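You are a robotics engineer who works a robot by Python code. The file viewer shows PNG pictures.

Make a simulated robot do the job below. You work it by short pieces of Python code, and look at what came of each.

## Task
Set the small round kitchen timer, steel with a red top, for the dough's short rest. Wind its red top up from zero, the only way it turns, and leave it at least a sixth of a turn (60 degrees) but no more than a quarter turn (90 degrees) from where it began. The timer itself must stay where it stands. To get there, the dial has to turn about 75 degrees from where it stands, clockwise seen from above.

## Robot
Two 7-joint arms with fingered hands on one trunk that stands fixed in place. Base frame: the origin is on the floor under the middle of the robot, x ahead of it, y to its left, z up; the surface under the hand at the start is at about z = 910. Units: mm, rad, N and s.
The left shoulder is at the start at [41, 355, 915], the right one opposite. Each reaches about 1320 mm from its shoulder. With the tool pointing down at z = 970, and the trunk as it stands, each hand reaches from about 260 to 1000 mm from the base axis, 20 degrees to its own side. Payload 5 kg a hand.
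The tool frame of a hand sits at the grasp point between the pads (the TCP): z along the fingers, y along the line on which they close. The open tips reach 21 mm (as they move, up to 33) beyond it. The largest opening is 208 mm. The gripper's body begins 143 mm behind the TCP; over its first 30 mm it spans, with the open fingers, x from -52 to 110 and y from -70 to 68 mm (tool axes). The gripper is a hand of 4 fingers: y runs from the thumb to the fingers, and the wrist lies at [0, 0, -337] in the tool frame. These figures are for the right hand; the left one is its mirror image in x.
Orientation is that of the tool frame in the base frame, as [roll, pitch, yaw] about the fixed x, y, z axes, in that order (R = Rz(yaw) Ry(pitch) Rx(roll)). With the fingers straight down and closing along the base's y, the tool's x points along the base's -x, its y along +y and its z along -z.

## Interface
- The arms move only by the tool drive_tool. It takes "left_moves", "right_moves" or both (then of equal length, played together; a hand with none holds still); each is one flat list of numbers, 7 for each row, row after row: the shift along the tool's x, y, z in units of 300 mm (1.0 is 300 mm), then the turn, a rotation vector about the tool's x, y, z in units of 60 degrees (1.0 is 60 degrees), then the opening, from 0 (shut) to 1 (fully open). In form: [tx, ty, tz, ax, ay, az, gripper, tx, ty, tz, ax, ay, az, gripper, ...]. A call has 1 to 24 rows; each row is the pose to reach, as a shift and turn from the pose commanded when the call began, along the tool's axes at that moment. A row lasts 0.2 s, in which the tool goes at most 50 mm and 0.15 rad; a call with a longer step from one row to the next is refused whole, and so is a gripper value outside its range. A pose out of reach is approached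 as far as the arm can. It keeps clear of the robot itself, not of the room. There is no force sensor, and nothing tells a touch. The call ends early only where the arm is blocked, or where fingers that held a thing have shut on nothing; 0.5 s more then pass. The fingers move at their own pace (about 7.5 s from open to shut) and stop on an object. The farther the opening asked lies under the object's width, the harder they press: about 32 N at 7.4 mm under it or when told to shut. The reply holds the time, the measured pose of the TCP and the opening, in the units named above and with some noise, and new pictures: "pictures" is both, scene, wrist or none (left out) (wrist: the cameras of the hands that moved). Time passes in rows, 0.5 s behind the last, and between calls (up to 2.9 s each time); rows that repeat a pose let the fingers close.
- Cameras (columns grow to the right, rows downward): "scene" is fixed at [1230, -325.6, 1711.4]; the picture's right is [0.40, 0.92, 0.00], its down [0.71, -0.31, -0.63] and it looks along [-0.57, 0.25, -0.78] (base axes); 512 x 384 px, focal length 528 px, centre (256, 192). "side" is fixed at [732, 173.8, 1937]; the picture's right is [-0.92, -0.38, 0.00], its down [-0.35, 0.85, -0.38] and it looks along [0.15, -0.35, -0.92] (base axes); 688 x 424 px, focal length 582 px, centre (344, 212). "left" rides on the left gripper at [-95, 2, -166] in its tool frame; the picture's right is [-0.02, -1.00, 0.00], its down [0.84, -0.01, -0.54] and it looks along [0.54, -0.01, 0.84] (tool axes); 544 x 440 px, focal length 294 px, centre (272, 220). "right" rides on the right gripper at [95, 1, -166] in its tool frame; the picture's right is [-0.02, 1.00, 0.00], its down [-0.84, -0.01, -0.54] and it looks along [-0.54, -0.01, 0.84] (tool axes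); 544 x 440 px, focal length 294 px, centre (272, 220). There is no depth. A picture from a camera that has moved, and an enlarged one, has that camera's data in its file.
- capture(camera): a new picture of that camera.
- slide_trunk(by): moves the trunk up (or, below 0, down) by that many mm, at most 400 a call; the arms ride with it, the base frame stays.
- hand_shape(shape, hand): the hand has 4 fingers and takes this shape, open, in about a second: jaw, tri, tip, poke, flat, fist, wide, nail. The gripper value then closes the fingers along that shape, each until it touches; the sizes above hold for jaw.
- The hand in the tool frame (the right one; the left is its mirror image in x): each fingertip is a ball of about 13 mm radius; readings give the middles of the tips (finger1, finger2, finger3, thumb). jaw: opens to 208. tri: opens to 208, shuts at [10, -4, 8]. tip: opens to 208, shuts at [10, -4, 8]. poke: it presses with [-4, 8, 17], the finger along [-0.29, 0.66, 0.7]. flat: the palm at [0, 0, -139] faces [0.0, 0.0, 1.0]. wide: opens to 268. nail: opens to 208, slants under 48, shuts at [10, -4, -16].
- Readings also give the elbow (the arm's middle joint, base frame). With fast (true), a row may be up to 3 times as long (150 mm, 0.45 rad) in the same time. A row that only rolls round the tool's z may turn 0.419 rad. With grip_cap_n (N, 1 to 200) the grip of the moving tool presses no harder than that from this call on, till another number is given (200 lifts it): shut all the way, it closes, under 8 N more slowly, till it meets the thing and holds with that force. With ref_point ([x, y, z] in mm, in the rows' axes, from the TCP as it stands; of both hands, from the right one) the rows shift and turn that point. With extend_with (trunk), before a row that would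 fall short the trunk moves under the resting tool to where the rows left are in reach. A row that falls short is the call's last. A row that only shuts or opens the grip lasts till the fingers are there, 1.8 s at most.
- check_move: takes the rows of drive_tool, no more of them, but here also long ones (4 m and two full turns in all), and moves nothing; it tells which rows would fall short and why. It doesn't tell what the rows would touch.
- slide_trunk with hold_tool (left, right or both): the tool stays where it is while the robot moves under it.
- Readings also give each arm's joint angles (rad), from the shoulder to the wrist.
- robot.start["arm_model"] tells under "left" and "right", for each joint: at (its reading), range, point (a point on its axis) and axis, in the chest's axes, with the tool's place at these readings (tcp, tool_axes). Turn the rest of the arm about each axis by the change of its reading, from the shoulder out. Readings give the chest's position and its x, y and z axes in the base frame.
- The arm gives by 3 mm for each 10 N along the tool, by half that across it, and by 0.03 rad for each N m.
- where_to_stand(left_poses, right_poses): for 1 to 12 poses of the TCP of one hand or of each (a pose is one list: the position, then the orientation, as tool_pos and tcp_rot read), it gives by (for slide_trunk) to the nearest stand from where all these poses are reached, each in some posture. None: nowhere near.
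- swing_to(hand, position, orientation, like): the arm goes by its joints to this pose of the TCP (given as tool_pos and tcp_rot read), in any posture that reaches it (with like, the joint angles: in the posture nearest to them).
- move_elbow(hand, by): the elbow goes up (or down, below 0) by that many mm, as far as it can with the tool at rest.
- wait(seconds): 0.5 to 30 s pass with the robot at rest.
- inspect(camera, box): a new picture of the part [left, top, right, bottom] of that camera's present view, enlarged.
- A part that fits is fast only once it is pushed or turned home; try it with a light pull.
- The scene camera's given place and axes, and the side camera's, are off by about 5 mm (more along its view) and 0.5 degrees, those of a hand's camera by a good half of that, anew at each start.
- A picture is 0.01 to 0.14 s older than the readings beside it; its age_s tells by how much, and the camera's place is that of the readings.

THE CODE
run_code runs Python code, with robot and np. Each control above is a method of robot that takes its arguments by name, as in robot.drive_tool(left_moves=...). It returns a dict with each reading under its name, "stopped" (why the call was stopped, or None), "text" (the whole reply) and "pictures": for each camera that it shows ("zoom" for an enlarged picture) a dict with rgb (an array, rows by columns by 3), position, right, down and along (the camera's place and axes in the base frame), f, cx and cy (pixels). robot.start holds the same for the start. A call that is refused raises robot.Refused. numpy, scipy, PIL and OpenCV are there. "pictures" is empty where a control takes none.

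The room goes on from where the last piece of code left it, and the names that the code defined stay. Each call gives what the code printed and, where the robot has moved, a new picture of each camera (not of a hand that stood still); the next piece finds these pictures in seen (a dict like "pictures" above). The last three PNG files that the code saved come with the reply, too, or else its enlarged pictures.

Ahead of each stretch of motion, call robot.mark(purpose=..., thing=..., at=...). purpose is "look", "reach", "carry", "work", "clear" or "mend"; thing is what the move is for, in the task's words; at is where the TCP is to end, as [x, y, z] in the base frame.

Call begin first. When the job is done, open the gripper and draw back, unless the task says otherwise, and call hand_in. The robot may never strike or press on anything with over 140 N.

Request:
begin()

```text
The code runs in /workdir/runs/start0.
clock: 0.0
left_tool_pos: [566.1, 355.1, 1009.8]
left_tcp_rot: [-3.141, 0.002, -3.141]
left_width: 207.6
left_shape: jaw
left_fingertips: [[-28.0, 116.8, 8.1], [28.7, 117.8, 8.4], [29.0, -116.9, 8.1], [-28.4, -116.7, 8.2]]
left_joint angles: [2.264, 0.836, -1.464, 1.768, -1.016, 2.011, -0.49]
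left_elbow: [341.1, 707.5, 1126.2]
right_tool_pos: [743.9, -364.2, 1148.6]
right_tcp_rot: [3.141, -0.001, -3.142]
right_width: 207.9
right_shape: jaw
right_fingertips: [[29.1, 116.6, 8.7], [-29.2, 115.6, 9.4], [-28.7, -115.9, 8.8], [29.1, -116.7, 7.6]]
right_joint angles: [2.512, 0.433, -1.977, 0.949, -0.932, 2.011, 2.072]
right_elbow: [363.5, -540.5, 1266.0]
trunk travel left (down, up): [-294.0, 327.0]
chest position: [21.7, -0.6, 916.8]
chest axes: [[0.9965, 0.0, -0.0838], [0.0, 1.0, 0.0], [0.0838, 0.0, 0.9965]]
at 0 s; pictures: scene, right, left, side
```

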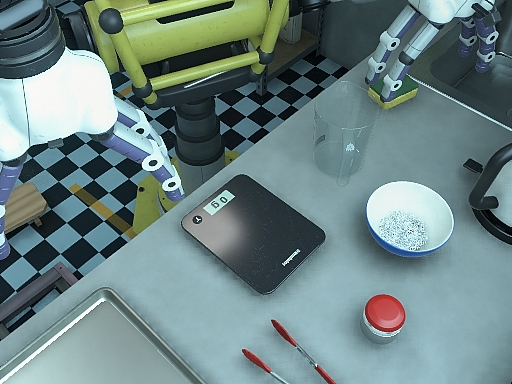

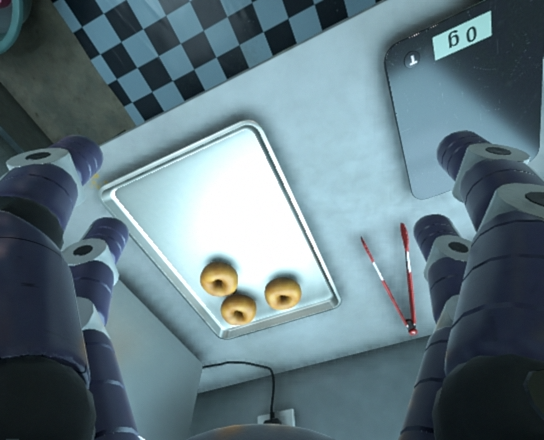

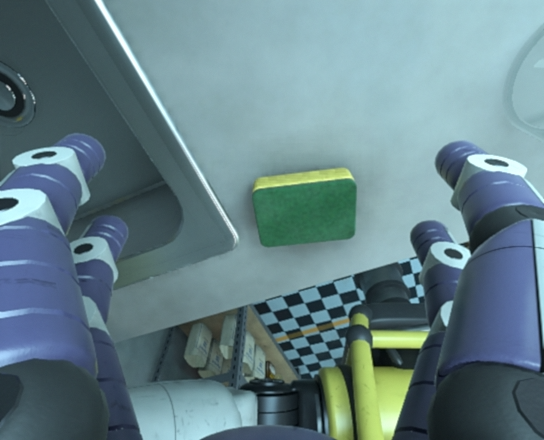

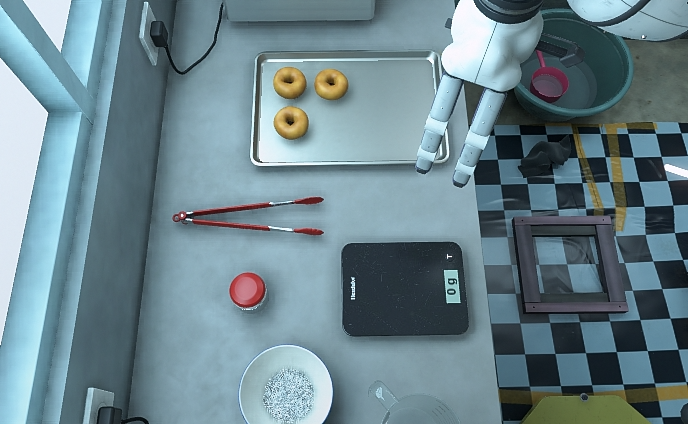

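```python
from PIL import Image
import json
S=robot.start
print(S.keys())
for k,p in S['pictures'].items():
    print(k,{a:b for a,b in p.items() if a!='rgb'})
print(S['arm_model'])
z1=robot.inspect(camera='scene',box=[344,282,424,352])
z2=robot.inspect(camera='side',box=[208,255,288,325])
for n,z in (('z1',z1),('z2',z2)):
    p=z['pictures']['zoom']
    print({a:b for a,b in p.items() if a!='rgb'},p['rgb'].shape)
    Image.fromarray(p['rgb']).save(n+'.png')
```

```text
dict_keys(['stopped', 'text', 'clock', 'left_tool_pos', 'left_tcp_rot', 'left_width', 'left_shape', 'left_fingertips', 'left_joint angles', 'left_elbow', 'right_tool_pos', 'right_tcp_rot', 'right_width', 'right_shape', 'right_fingertips', 'right_joint angles', 'right_elbow', 'trunk travel left (down, up)', 'chest position', 'chest axes', 'pictures', 'arm_model'])
scene {'position': array([1230. , -325.6, 1711.4]), 'right': array([0.4003, 0.9164, 0.    ]), 'down': array([ 0.7137, -0.3118, -0.6272]), 'along': array([-0.5748,  0.2511, -0.7788]), 'f': 527.5, 'cx': 256.0, 'cy': 192.0, 'age_s': 0.045}
right {'position': array([ 649.6, -362.8, 1314. ]), 'right': array([0.0145, 0.9999, 0.0012]), 'down': array([ 0.8426, -0.0129,  0.5384]), 'along': array([ 0.5384, -0.0068, -0.8427]), 'f': 294.5, 'cx': 272.0, 'cy': 220.0, 'age_s': 0.031}
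left {'position': array([ 659.3,  357. , 1176. ]), 'right': array([ 1.520e-02, -9.999e-01,  1.000e-04]), 'down': array([-0.8418, -0.0128,  0.5396]), 'along': array([-0.5395, -0.0082, -0.8419]), 'f': 294.5, 'cx': 272.0, 'cy': 220.0, 'age_s': 0.052}
side {'position': array([ 732. ,  173.8, 1937. ]), 'right': array([-0.9249, -0.3802,  0.    ]), 'down': array([-0.3514,  0.8549, -0.3817]), 'along': array([ 0.1451, -0.3531, -0.9243]), 'f': 582.5, 'cx': 344.0, 'cy': 212.0, 'age_s': 0.035}
{'left': {'at': [2.26456, 0.83689, -1.46381, 1.76749, -1.01665, 2.00992, -0.48956], 'range': [[-1.15192, 2.96706], [-0.40143, 2.56563], [-2.56563, 2.56563], [0.03491, 2.51327], [-2.86234, 2.86234], [-2.00713, 2.00713], [-3.00197, 3.00197]], 'point': [[20.0, 268.6, 0.0], [20.0, 355.3, 0.0], [98.8, 468.8, 65.5], [301.1, 708.9, 238.9], [382.0, 611.0, 327.7], [506.5, 355.7, 474.8], [511.1, 355.6, 420.0]], 'axis': [[0.0, -1.0, 0.0], [-0.6394, 0.0, 0.7689], [-0.515, -0.7425, -0.4283], [0.6967, -0.0716, -0.7138], [-0.3891, 0.7982, -0.4598], [0.8791, 0.4709, 0.0736], [-0.0837, 0.0005, 0.9965]], 'slides': [False, False, False, False, False, False, False], 'tcp': [534.7, 355.5, 138.8], 'tool_axes': [[-0.9965, -0.0007, -0.0837], [-0.0007, 1.0, -0.0006], [0.0837, -0.0005, -0.9965]]}, 'right': {'at': [2.51153, 0.43214, -1.97728, 0.94859, -0.93218, 2.00992, 2.07153], 'range': [[-1.15192, 2.96706], [-0.40143, 2.56563], [-2.56563, 2.56563], [0.03491, 2.51327], [-2.86234, 2.86234], [-2.00713, 2.00713], [-3.00197, 3.00197]], 'point': [[20.0, -268.6, 0.0], [20.0, -355.3, 0.0], [101.8, -419.3, 112.2], [313.0, -537.7, 376.8], [431.1, -503.1, 471.1], [672.8, -364.4, 628.1], [677.4, -364.4, 573.3]], 'axis': [[0.0, -1.0, 0.0], [0.8079, 0.0, -0.5893], [0.5351, -0.4188, 0.7337], [-0.6446, 0.359, 0.675], [0.7556, 0.4337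, 0.4908], [-0.4778, 0.8776, -0.04], [0.0843, 0.0005, -0.9964]], 'slides': [False, False, False, False, False, False, False], 'tcp': [701.2, -364.2, 292.2], 'tool_axes': [[-0.9964, 0.0007, -0.0843], [0.0006, 1.0, 0.0006], [0.0843, 0.0005, -0.9964]]}}
{'position': array([1230. , -325.6, 1711.4]), 'right': array([0.4003, 0.9164, 0.    ]), 'down': array([ 0.7137, -0.3118, -0.6272]), 'along': array([-0.5748,  0.2511, -0.7788]), 'f': 2893.8, 'cx': -446.2, 'cy': -493.7, 'age_s': 0.045} (384, 512, 3)
{'position': array([ 732. ,  173.8, 1937. ]), 'right': array([-0.9249, -0.3802,  0.    ]), 'down': array([-0.3514,  0.8549, -0.3817]), 'along': array([ 0.1451, -0.3531, -0.9243]), 'f': 3528.1, 'cx': 925.5, 'cy': -260.5, 'age_s': 0.035} (424, 688, 3)
at 0 s; pictures: z1.png, z2.png
```

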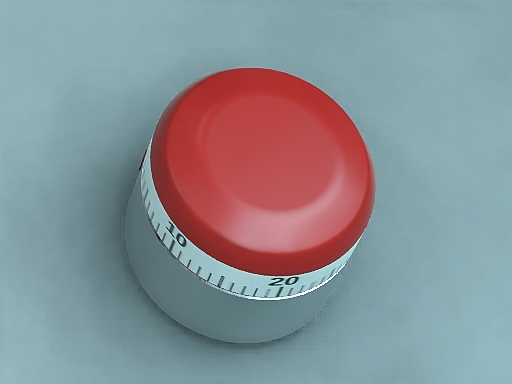

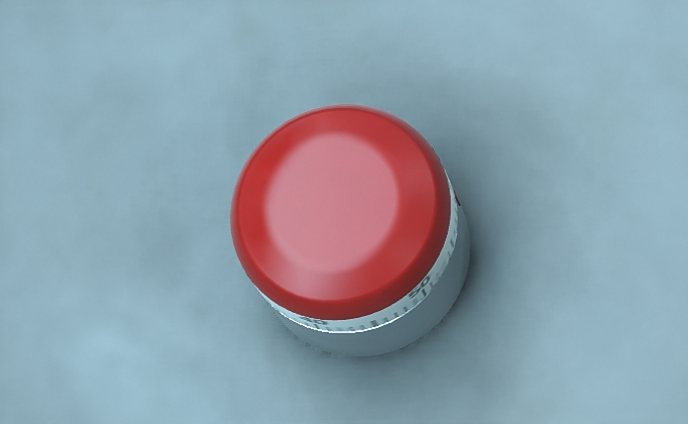

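```python
import cv2
from scipy.optimize import least_squares
def ray(p,u,v):
    d=p['along']+p['right']*(u-p['cx'])/p['f']+p['down']*(v-p['cy'])/p['f']
    return np.array(p['position']),d/np.linalg.norm(d)
def proj(p,X):
    X=np.atleast_2d(X)-p['position']
    z=X@p['along']
    return np.stack([p['cx']+p['f']*(X@p['right'])/z,p['cy']+p['f']*(X@p['down'])/z],1)
def tri(rs):
    A=np.zeros((3,3));b=np.zeros(3)
    for o,d in rs:
        M=np.eye(3)-np.outer(d,d);A+=M;b+=M@o
    X=np.linalg.solve(A,b)
    return X,[np.linalg.norm(np.cross(X-o,d)) for o,d in rs]
def onz(p,u,v,z):
    o,d=ray(p,u,v);return o+d*(z-o[2])/d[2]
P1=z1['pictures']['zoom'];P2=z2['pictures']['zoom']
print(tri([ray(P1,270,151),ray(P2,333,202)]))
sc=S['pictures']['scene'];sd=S['pictures']['side'];rc=S['pictures']['right']
# common points
print('tong tip',tri([ray(sc,272,320),ray(sd,324,233),ray(rc,402,223)]))
print('tong tip2',tri([ray(sc,242,349),ray(sd,324,199),ray(rc,362,237)]))
print('T',tri([ray(sc,197,219),ray(sd,449,257),ray(rc,412,60)]))
for n,P in (('a',P1),('b',P2)):
    im=Image.fromarray(P['rgb']); im=im.resize((im.width*2,im.height*2),Image.LANCZOS); im.save(n+'.png')
```

```text
(array([ 9.79920730e+02, -6.81956220e-01,  9.83124399e+02]), [np.float64(1.49663666896605), np.float64(1.4966366689662367)])
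tong tip (array([ 905.73675091, -158.48718864,  929.27045583]), [np.float64(4.294081397578541), np.float64(2.615709224627429), np.float64(4.048836242664897)])
tong tip2 (array([ 931.11886887, -219.78548843,  931.83880886]), [np.float64(3.0990270567477687), np.float64(3.547366948740868), np.float64(3.0943414040909105)])
T (array([ 678.35979118, -201.00448557,  937.85292697]), [np.float64(4.009009422220444), np.float64(3.3123437289964155), np.float64(3.8421021165618474)])
at 0 s; pictures: a.png, b.png
```

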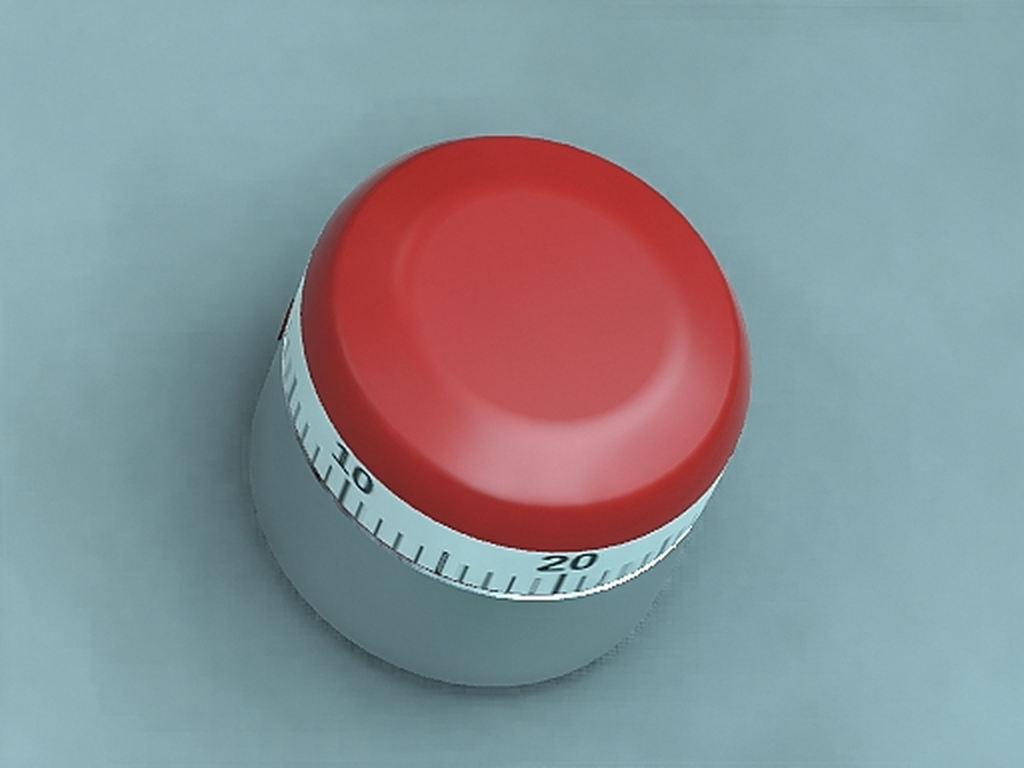

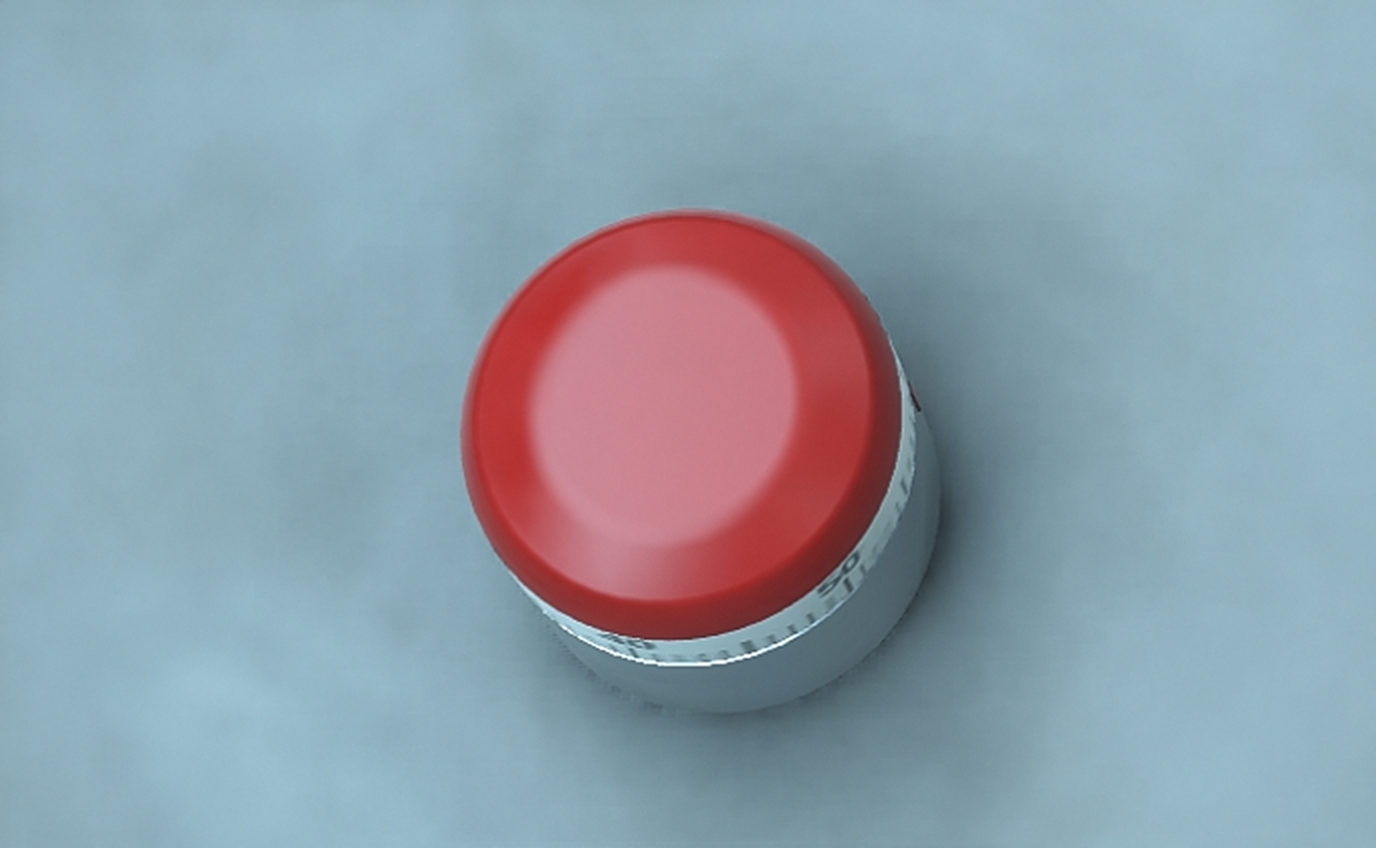

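```python
A={'bottom':[(252,480),(262,530),(300,594),(350,640),(420,676),(490,686),(560,674),(610,645)],
'seam':[(281,350),(290,415),(318,475),(380,543),(440,580),(500,597),(550,600),(620,584),(680,545)],
'band':[(301,310),(310,375),(345,440),(400,493),(470,535),(550,552),(620,544),(680,517),(715,482)],
'sh':[(332,320),(345,380),(385,432),(450,480),(550,506),(620,497),(700,450),(735,370)],
'top':[(410,270),(430,340),(480,395),(560,421),(640,395),(672,335),(640,245),(540,192),(450,215)]}
B={'bottom':[(940,500),(925,580),(880,645),(810,693),(730,712),(650,704),(590,670)],
'seam':[(530,600),(590,648),(680,665),(760,652),(830,615),(890,540),(915,450)],
'band':[(520,578),(590,625),(670,640),(750,625),(820,580),(875,515),(902,420)],
'sh':[(476,430),(500,520),(570,580),(650,600),(750,578),(830,510),(870,410),(840,290),(780,235),(690,216),(580,255),(500,345)],
'top':[(530,415),(560,505),(650,545),(750,505),(797,400),(760,300),(675,265),(575,305)]}
names=list(A)
def res(q):
    r=[]
    for i,n in enumerate(names):
        z,R=q[4+2*i],q[5+2*i]
        for P,D,c in ((P1,A,q[0:2]),(P2,B,q[2:4])):
            for u,v in D[n]:
                X=onz(P,u/2,v/2,z); r.append(np.linalg.norm(X[:2]-c)-R)
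    r+=list((q[0:2]-q[2:4])*0.3)
    return np.array(r)
q0=np.array([980,0,980,0,920,30,950,30,960,30,975,27,983,18.])
f=least_squares(res,q0);print(f.x.round(1),np.std(f.fun))
from scipy.spatial.transform import Rotation as Rot
def Rm(rpy): return Rot.from_euler('xyz',rpy).as_matrix()
def tipsW(r,h):
    return np.array(r[h+'_tool_pos'])+np.array(r[h+'_fingertips'])@Rm(r[h+'_tcp_rot']).T
for h in ('left','right'):
    T=tipsW(S,h);print(T.round(0));print(proj(sc,T).round(1));print(proj(sd,T).round(1))
def zoom(cam,box,name,pts=None,rad=13):
    p=robot.inspect(camera=cam,box=box)['pictures']['zoom']
    im=cv2.resize(p['rgb'],None,fx=2,fy=2,interpolation=cv2.INTER_CUBIC)
    if pts is not None:
        for X in pts:
            uv=proj(p,X)[0]*2; r=rad*p['f']/((X-p['position'])@p['along'])*2
            cv2.circle(im,(int(uv[0]),int(uv[1])),max(2,int(r)),(255,255,0),1)
    Image.fromarray(im).save(name+'.png');return p
allT=np.vstack([tipsW(S,'left'),tipsW(S,'right')])
pa=zoom('side',[400,130,500,200],'a',allT)
pb=zoom('scene',[130,150,210,220],'b',allT)
pc=zoom('scene',[350,10,510,120],'c',allT)
```

```text
[ 9.790e+02 -1.700e+00  9.810e+02 -2.000e-01  9.257e+02  3.090e+01
  9.567e+02  3.120e+01  9.717e+02  3.090e+01  9.779e+02  2.750e+01
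  9.832e+02  1.830e+01] 0.6298345720142774
[[ 594.  472. 1002.]
 [ 537.  473. 1001.]
 [ 537.  238. 1002.]
 [ 595.  238. 1002.]]
[[480.6  70.6]
 [464.2  55.5]
 [371.5  83.3]
 [386.7 100.3]]
[[355.2 732.3]
 [396.8 754.8]
 [455.5 556.1]
 [416.7 538.5]]
[[ 715. -248. 1140.]
 [ 773. -249. 1139.]
 [ 773. -480. 1140.]
 [ 715. -481. 1141.]]
[[ 1.626e+02  1.687e+02]
 [ 1.746e+02  1.984e+02]
 [ 1.000e-01  2.552e+02]
 [-6.100e+00  2.209e+02]]
[[460.2 179. ]
 [424.  165.6]
 [470.3  51.1]
 [504.   61.1]]
at 0 s; pictures: a.png, b.png, c.png
```

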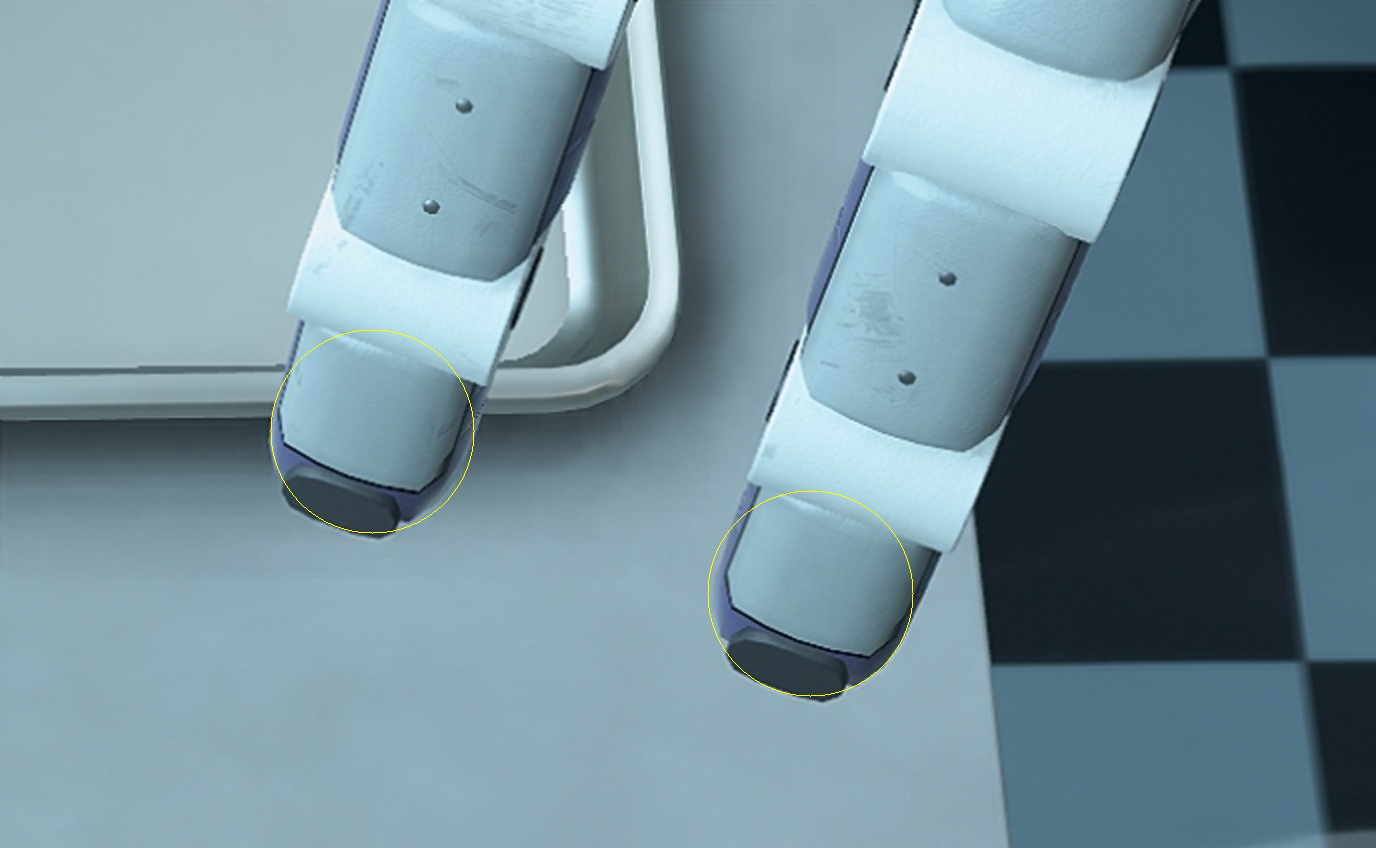

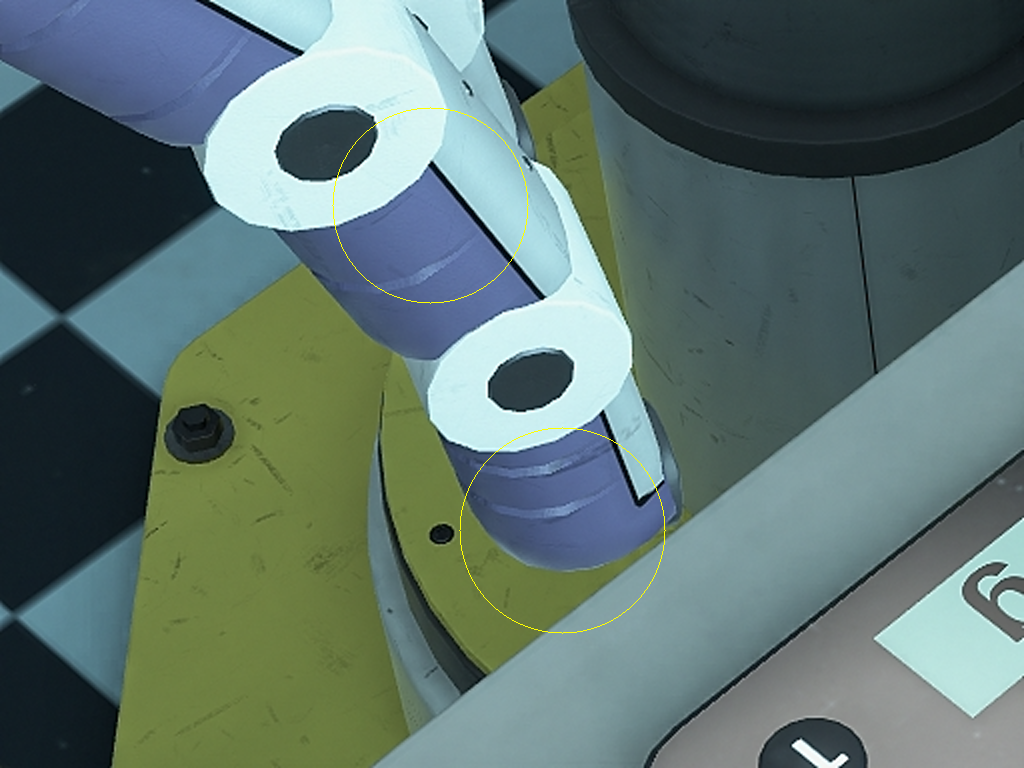

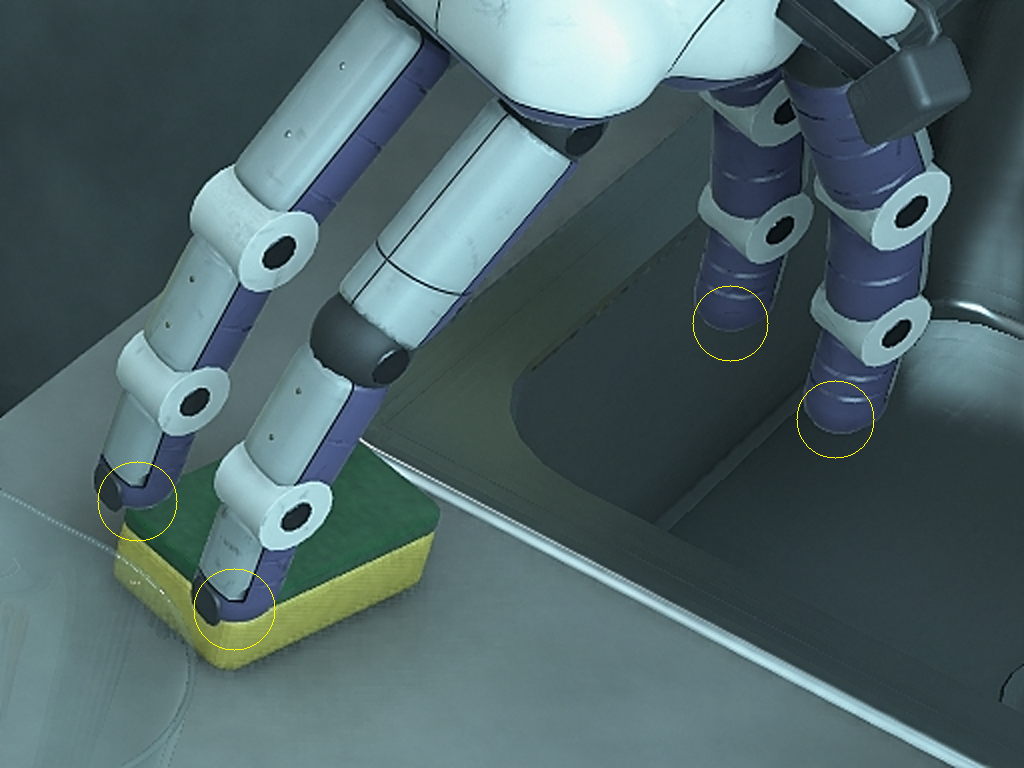

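```python
np.set_printoptions(suppress=True,precision=3,linewidth=160)
def corr(p,du,dv,f0):
    q=dict(p);q['cx']=p['cx']+du*p['f']/f0;q['cy']=p['cy']+dv*p['f']/f0;return q
P1o,P2o=P1,P2
P1=corr(P1o,0.3,-4.5,527.5);P2=corr(P2o,0.2,-0.5,582.5)
f=least_squares(res,q0);print(f.x.round(1),np.std(f.fun))
R0=Rm([np.pi,0,np.pi])
def Rg(az,t):
    # az: heading (deg) in which the fingers lean, t: tilt from straight down
    return Rot.from_euler('z',az,degrees=True).as_matrix()@Rot.from_euler('y',-t,degrees=True).as_matrix()@R0
def rpy(R): return list(Rot.from_matrix(R).as_euler('xyz'))
print(Rg(0,25))
for t in (0,5,10,15,20,25,30,35):
    ps=[[980,-3,958]+rpy(Rg(az,t)) for az in (60,40,20,0,-20)]
    r=robot.where_to_stand(right_poses=ps);print(t,r['text'])
```

```text
[981.9  -2.  983.4  -0.9 915.3  31.1 947.   31.4 962.4  31.2 968.6  27.7 973.8  18.4] 0.643606798996588
[[-0.906  0.     0.423]
 [ 0.     1.     0.   ]
 [-0.423  0.    -0.906]]
0 by: None
5 by: None
10 by: None
15 by: None
20 by: None
25 by: 300.0
30 by: 300.0
35 by: 300.0
at 0 s; pictures: scene, side
```

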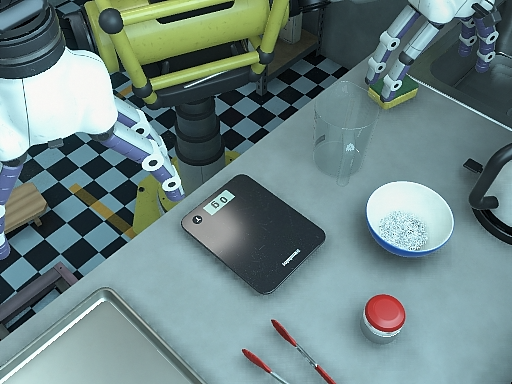

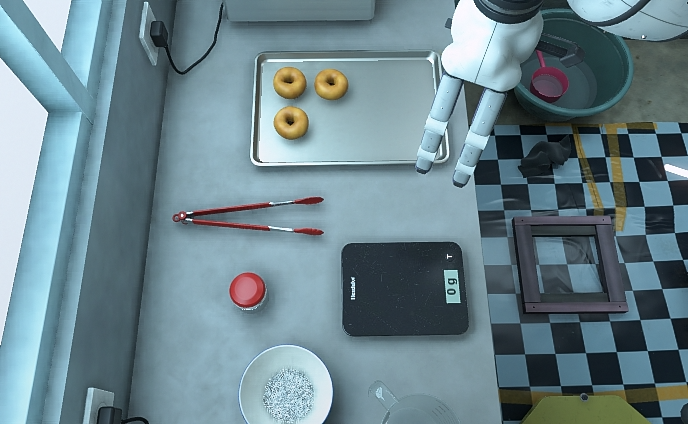

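```python
AM=S['arm_model']
Cp=np.array(S['chest position']);CR=np.array(S['chest axes']).T
def fk(h,q,Cp=Cp,CR=CR,full=False):
    m=AM[h];R=np.eye(3);t=np.zeros(3);pts=[]
    for i in range(7):
        a=np.array(m['axis'][i]);a/=np.linalg.norm(a);p=np.array(m['point'][i])
        pts.append(Cp+CR@(R@p+t))
        Ri=Rot.from_rotvec(a*(q[i]-m['at'][i])).as_matrix()
        t=t+R@(p-Ri@p);R=R@Ri
    X=Cp+CR@(R@np.array(m['tcp'])+t);RR=CR@R@np.array(m['tool_axes']).T
    return (X,RR,np.array(pts)) if full else (X,RR)
print(fk('right',S['right_joint angles'],full=True))
for e in (0.035,0.1,0.2,0.3,0.5,0.7,0.9):
    q=list(S['right_joint angles']);q[3]=e;p=fk('right',q,full=True)[2];print(e,np.linalg.norm(p[5]-p[1]))
for t in (25,30,35,40,45,50):
    print(t,[(az,robot.where_to_stand(right_poses=[[982,-3,958]+rpy(Rg(az,t))])['text']) for az in (80,70,60,40,20,0,-10,-20)])
```

```text
(array([ 744.377, -365.293, 1149.525]), array([[-1.   ,  0.001, -0.   ],
       [ 0.001,  1.   ,  0.001],
       [ 0.   ,  0.001, -1.   ]]), array([[  41.63 , -269.2  ,  915.124],
       [  41.63 , -355.9  ,  915.124],
       [ 132.461, -420.019, 1020.078],
       [ 364.906, -538.706, 1266.093],
       [ 490.461, -504.164, 1350.241],
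       [ 744.422, -365.561, 1486.629],
       [ 744.381, -365.55 , 1431.635]]))
0.035 981.1711579533564
0.1 982.5123941490972
0.2 982.5526024246032
0.3 980.1407888531663
0.5 967.991445618366
0.7 946.1863281074819
0.9 914.9444608960059
25 [(80, 'by: None'), (70, 'by: None'), (60, 'by: 300.0'), (40, 'by: 300.0'), (20, 'by: 300.0'), (0, 'by: 300.0'), (-10, 'by: 300.0'), (-20, 'by: 300.0')]
30 [(80, 'by: None'), (70, 'by: 200.0'), (60, 'by: 200.0'), (40, 'by: 300.0'), (20, 'by: 300.0'), (0, 'by: 300.0'), (-10, 'by: 300.0'), (-20, 'by: 200.0')]
35 [(80, 'by: None'), (70, 'by: 200.0'), (60, 'by: 200.0'), (40, 'by: 200.0'), (20, 'by: 200.0'), (0, 'by: 200.0'), (-10, 'by: 200.0'), (-20, 'by: 200.0')]
40 [(80, 'by: None'), (70, 'by: 200.0'), (60, 'by: 200.0'), (40, 'by: 200.0'), (20, 'by: 200.0'), (0, 'by: 200.0'), (-10, 'by: 200.0'), (-20, 'by: 200.0')]
45 [(80, 'by: 200.0'), (70, 'by: 200.0'), (60, 'by: 200.0'), (40, 'by: 200.0'), (20, 'by: 200.0'), (0, 'by: 200.0'), (-10, 'by: 200.0'), (-20, 'by: 200.0')]
50 [(80, 'by: 100.0'), (70, 'by: 100.0'), (60, 'by: 100.0'), (40, 'by: 200.0'), (20, 'by: 0.0'), (0, 'by: 200.0'), (-10, 'by: 200.0'), (-20, 'by: 100.0')]
at 0 s; pictures: scene, side
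```

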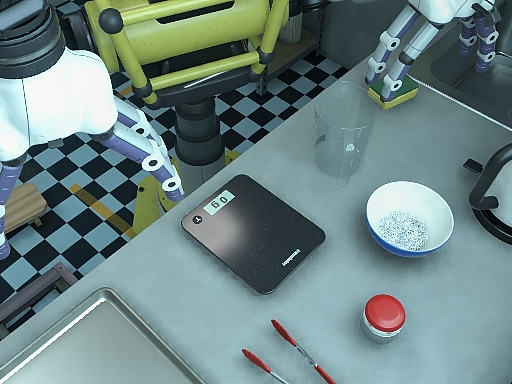

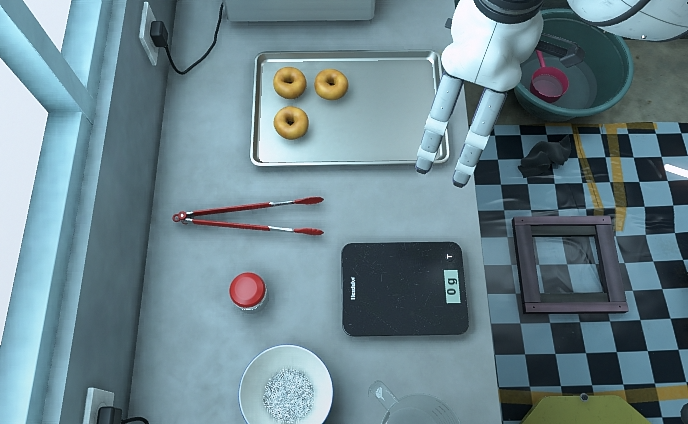

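```python
cmd={'right':(np.array(S['right_tool_pos']),Rm(S['right_tcp_rot'])),'left':(np.array(S['left_tool_pos']),Rm(S['left_tcp_rot']))}
def rows(h,poses):
    p0,Rr=cmd[h];out=[]
    for p,R,g in poses:
        out+=list(Rr.T@(np.array(p)-p0)/300)+list(Rot.from_matrix(Rr.T@R).as_rotvec()/np.radians(60))+[g]
    return [float(x) for x in out]
for t in (20,25,30,35,40):
  for a0 in (60,50):
    ps=[([950,-50,1060],Rg(a0,t),.5)]+[([982,-3,958],Rg(az,t),.5) for az in np.linspace(a0,a0-80,6)]
    r=robot.check_move(right_moves=rows('right',ps));print(t,a0,r['text'])
```

```text
20 60 right hand would fall short: row 1, 2, 7 (row 1: the arm is stretched; short by 13.0 mm and 0.035 rad; the last pose is in reach with the trunk moved by 50.0 mm; with extend_with the robot looks for a place from which the rows are in reach)
right fingertips at the last pose, as now bent (base frame): [[1000.0, 114.0, 940.0], [1051.0, 96.0, 960.0], [972.0, -122.0, 960.0], [920.0, -105.0, 941.0]]
20 50 right hand would fall short: row 6, 7 (row 6: the arm would meet the robot's body; short by 0.0 mm and 0.07 rad; the last pose is in reach with the trunk moved by 150.0 mm; with extend_with the robot looks for a place from which the rows are in reach)
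right fingertips at the last pose, as now bent (base frame): [[1020.0, 109.0, 940.0], [1067.0, 82.0, 960.0], [951.0, -119.0, 960.0], [903.0, -92.0, 941.0]]
25 60 every row is in reach
right fingertips at the last pose, as now bent (base frame): [[1001.0, 114.0, 938.0], [1051.0, 96.0, 963.0], [971.0, -122.0, 963.0], [921.0, -105.0, 939.0]]
25 50 right hand would fall short: row 7 (row 7: the arm would meet the robot's body; short by 0.0 mm and 0.157 rad; the last pose is in reach with the trunk moved by 50.0 mm; with extend_with the robot looks for a place from which the rows are in reach)
right fingertips at the last pose, as now bent (base frame): [[1021.0, 109.0, 938.0], [1067.0, 82.0, 963.0], [951.0, -119.0, 963.0], [905.0, -93.0, 939.0]]
30 60 every row is in reach
right fingertips at the last pose, as now bent (base frame): [[1003.0, 113.0, 936.0], [1050.0, 96.0, 965.0], [971.0, -122.0, 965.0], [923.0, -106.0, 937.0]]
30 50 right hand would fall short: row 7 (row 7: the arm would meet the robot's body; short by 0.0 mm and 0.07 rad; another posture of the arm reaches the last pose; with extend_with the robot looks for a place from which the rows are in reach)
right fingertips at the last pose, as now bent (base frame): [[1023.0, 108.0, 936.0], [1067.0, 83.0, 965.0], [950.0, -118.0, 965.0], [906.0, -94.0, 937.0]]
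35 60 every row is in reach
right fingertips at the last pose, as now bent (base frame): [[1005.0, 112.0, 935.0], [1050.0, 96.0, 968.0], [970.0, -122.0, 968.0], [925.0, -106.0, 935.0]]
35 50 every row is in reach
right fingertips at the last pose, as now bent (base frame): [[1025.0, 107.0, 935.0], [1066.0, 83.0, 968.0], [950.0, -118.0, 968.0], [908.0, -95.0, 935.0]]
40 60 every row is in reach
right fingertips at the last pose, as now bent (base frame): [[1007.0, 112.0, 933.0], [1049.0, 96.0, 970.0], [969.0, -122.0, 970.0], [927.0, -107.0, 934.0]]
40 50 every row is in reach
right fingertips at the last pose, as now bent (base frame): [[1027.0, 106.0, 933.0], [1065.0, 83.0, 970.0], [949.0, -118.0, 970.0], [910.0, -96.0, 934.0]]
at 0 s; pictures: scene, side
```

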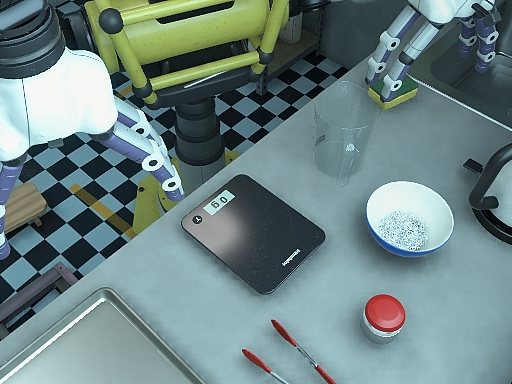

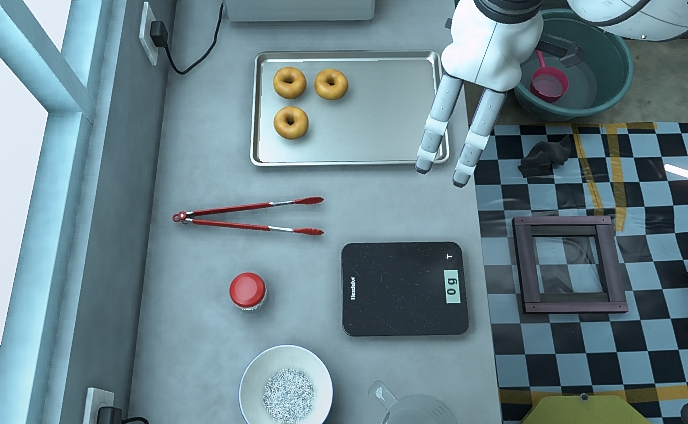

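```python
scC=corr(sc,0.3,-4.5,527.5);sdC=corr(sd,0.2,-0.5,582.5)
bA=[(367,210),(378,188),(405,181),(435,191),(453,220),(440,246),(415,253),(385,242)]
bB=[(239,393),(255,357),(286,345),(318,358),(333,392),(245,415),(325,418)]
def rb(q): return [np.linalg.norm(onz(P,u,v,q[2])[:2]-q[:2])-q[3] for P,D in ((scC,bA),(sdC,bB)) for u,v in D]
print('bowl',least_squares(rb,[890,160,970,80]).x)
print('jug top',tri([ray(scC,345,183),ray(sdC,376,385)]),onz(scC,337,160,912))
print('tongs',onz(sdC,175,217,925),onz(sdC,324,233,925))
Ct=np.array([982.6,-1.5]);
def cyl(p,u,v,c,R=31.3):
    o,d=ray(p,u,v);oc=o[:2]-c;a=d[:2]@d[:2];b=oc@d[:2];cc=oc@oc-R*R
    s=(-b-np.sqrt(max(0,b*b-a*cc)))/a;X=o+s*d
    return round(np.degrees(np.arctan2(X[1]-c[1],X[0]-c[0])),1),round(X[2],1)
print('10',cyl(P1,343/2,495/2,f.x[:2]),'15',cyl(P1,441/2,565/2,f.x[:2]),'20',cyl(P1,560/2,585/2,f.x[:2]),'50',cyl(P2,848/2,588/2,f.x[2:4]))
pa=zoom('scene',[300,70,480,270],'a')
```

```text
bowl [850.105 126.962 979.574  73.76 ]
jug top (array([726.864,  66.132, 960.727]), [np.float64(6.190189925751127), np.float64(6.19018992575105)]) [639.889 111.064 912.   ]
tongs [1179.638  -82.051  925.   ] [ 909.085 -158.75   925.   ]
10 (np.float64(-79.0), np.float64(950.4)) 15 (np.float64(-49.6), np.float64(950.8)) 20 (np.float64(-19.7), np.float64(951.3)) 50 (np.float64(160.4), np.float64(950.0))
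at 0 s; pictures: a.png
```

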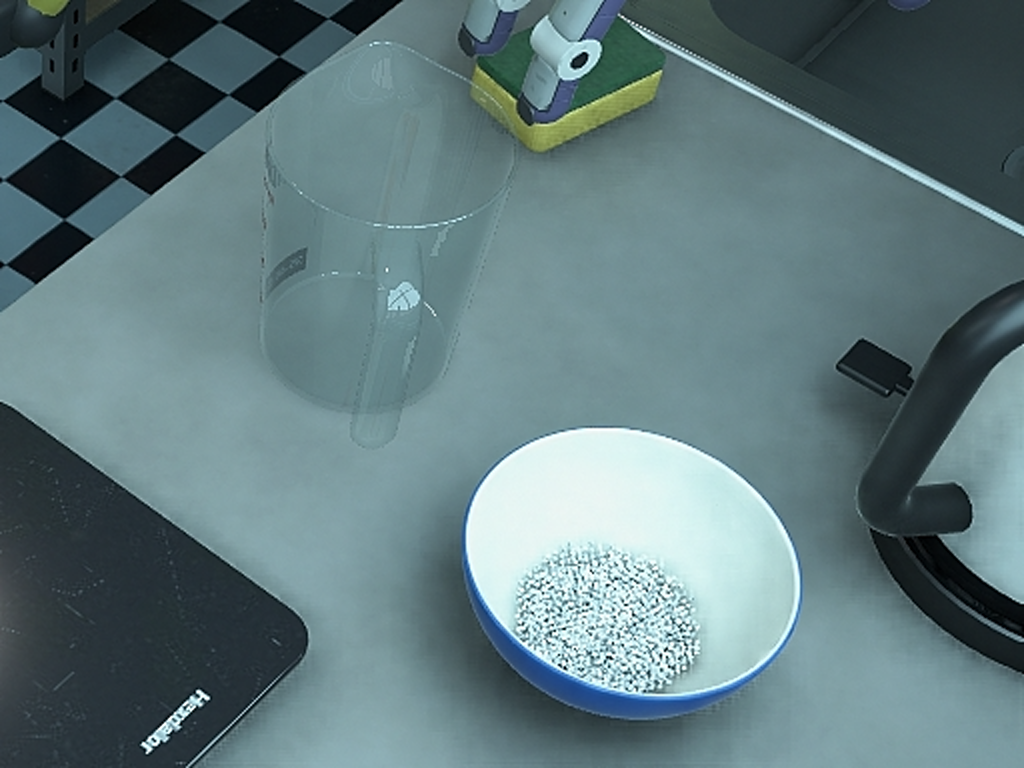

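```python
from scipy.spatial.transform import Slerp
cT=np.array([29,0,8.]);TILT=30;AZ0=60
def ease(s): return s*s*(3-2*s)
def line(h,p1,R1,g,n):
    p0,Ra=cmd[h];sl=Slerp([0,1],Rot.from_matrix([Ra,R1]))
    return [(p0+(p1-p0)*ease(i/n),sl(ease(i/n)).as_matrix(),g) for i in range(1,n+1)]
def go(h,ps,**k):
    r=robot.drive_tool(**{h+'_moves':rows(h,ps)},**k)
    cmd[h]=(np.array(ps[-1][0]),ps[-1][1])
    print(r['text']);print('cmd',cmd[h][0],np.array(rpy(cmd[h][1])));print(tipsW(r,h))
    return r
Rgr=Rg(AZ0,TILT)
pre=np.array([982,-2,954])-Rgr@cT-70*Rgr[:,2]
ps=line('right',pre,Rgr,92/208,18)
ck=robot.check_move(right_moves=rows('right',ps));print(ck['text'])
if ck['text'].startswith('every row'):
    robot.mark(purpose='reach',thing='red top of the kitchen timer',at=[float(x) for x in pre])
    r=go('right',ps)
```

```text
every row is in reach
right fingertips at the last pose, as now bent (base frame): [[865.0, 26.0, 1014.0], [890.0, 70.0, 1043.0], [1091.0, -47.0, 1044.0], [1067.0, -91.0, 1015.0]]
clock: 4.0
left_tool_pos: [566.1, 355.2, 1009.7]
left_tcp_rot: [-3.141, 0.002, -3.141]
left_width: 207.6
left_shape: jaw
left_fingertips: [[-28.0, 116.8, 8.1], [28.7, 117.8, 8.4], [29.0, -116.9, 8.1], [-28.4, -116.7, 8.2]]
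left_joint angles: [2.264, 0.836, -1.463, 1.768, -1.018, 2.011, -0.489]
left_elbow: [341.1, 707.5, 1126.2]
right_tool_pos: [974.2, -12.3, 1036.9]
right_tcp_rot: [-3.139, 0.524, -2.095]
right_width: 91.6
right_shape: jaw
right_fingertips: [[28.8, 59.5, 8.8], [-28.1, 58.6, 8.3], [-29.2, -57.8, 7.9], [28.2, -59.4, 8.9]]
right_joint angles: [2.136, 0.056, -1.677, 0.548, -0.995, 1.475, 1.087]
right_elbow: [498.6, -349.5, 1147.4]
right joints allow a turn about the tool's z of: [1.92, -4.014]
trunk travel left (down, up): [-294.0, 327.0]
chest position: [21.8, -0.6, 916.8]
chest axes: [[0.9965, 0.0, -0.0839], [0.0, 1.0, 0.0], [0.0839, 0.0, 0.9965]]
cmd [ 975.057  -14.025 1036.05 ] [ 3.142  0.524 -2.094]
[[ 912.471   -0.239 1014.737]
 [ 937.782   41.744 1043.642]
 [1038.852  -15.996 1044.8  ]
 [1015.613  -59.392 1015.218]]
at 4 s; pictures: scene, right, side
```

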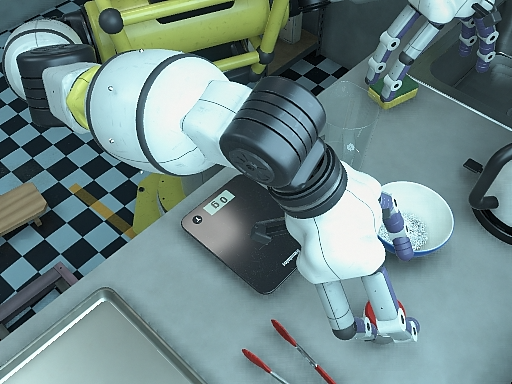

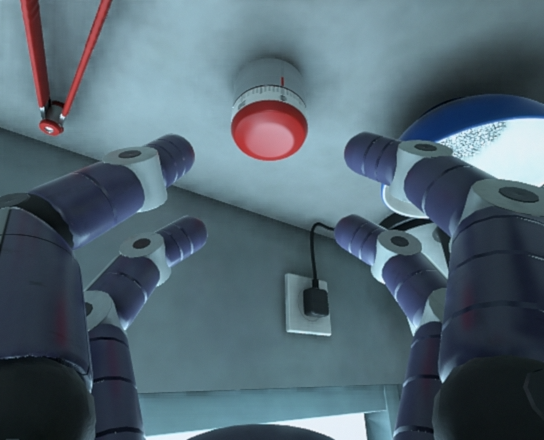

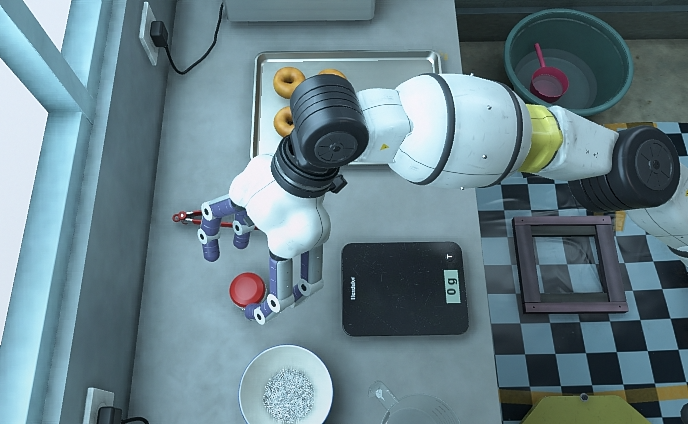

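```python
P3=zoom('right',[205,48,335,168],'a')
print({a:b for a,b in P3.items() if a!='rgb'})
T1=tipsW(r,'right')
pb=zoom('right',[100,100,460,300],'b',T1)
pc=zoom('side',[185,215,325,335],'c',T1)
```

```text
{'position': array([ 890.2, -154.7, 1133.1]), 'right': array([-0.858,  0.513,  0.005]), 'down': array([0.24 , 0.393, 0.888]), 'along': array([ 0.453,  0.763, -0.461]), 'f': 1079.9, 'cx': 279.3, 'cy': 630.7, 'age_s': 0.029}
at 4 s; pictures: a.png, b.png, c.png
```

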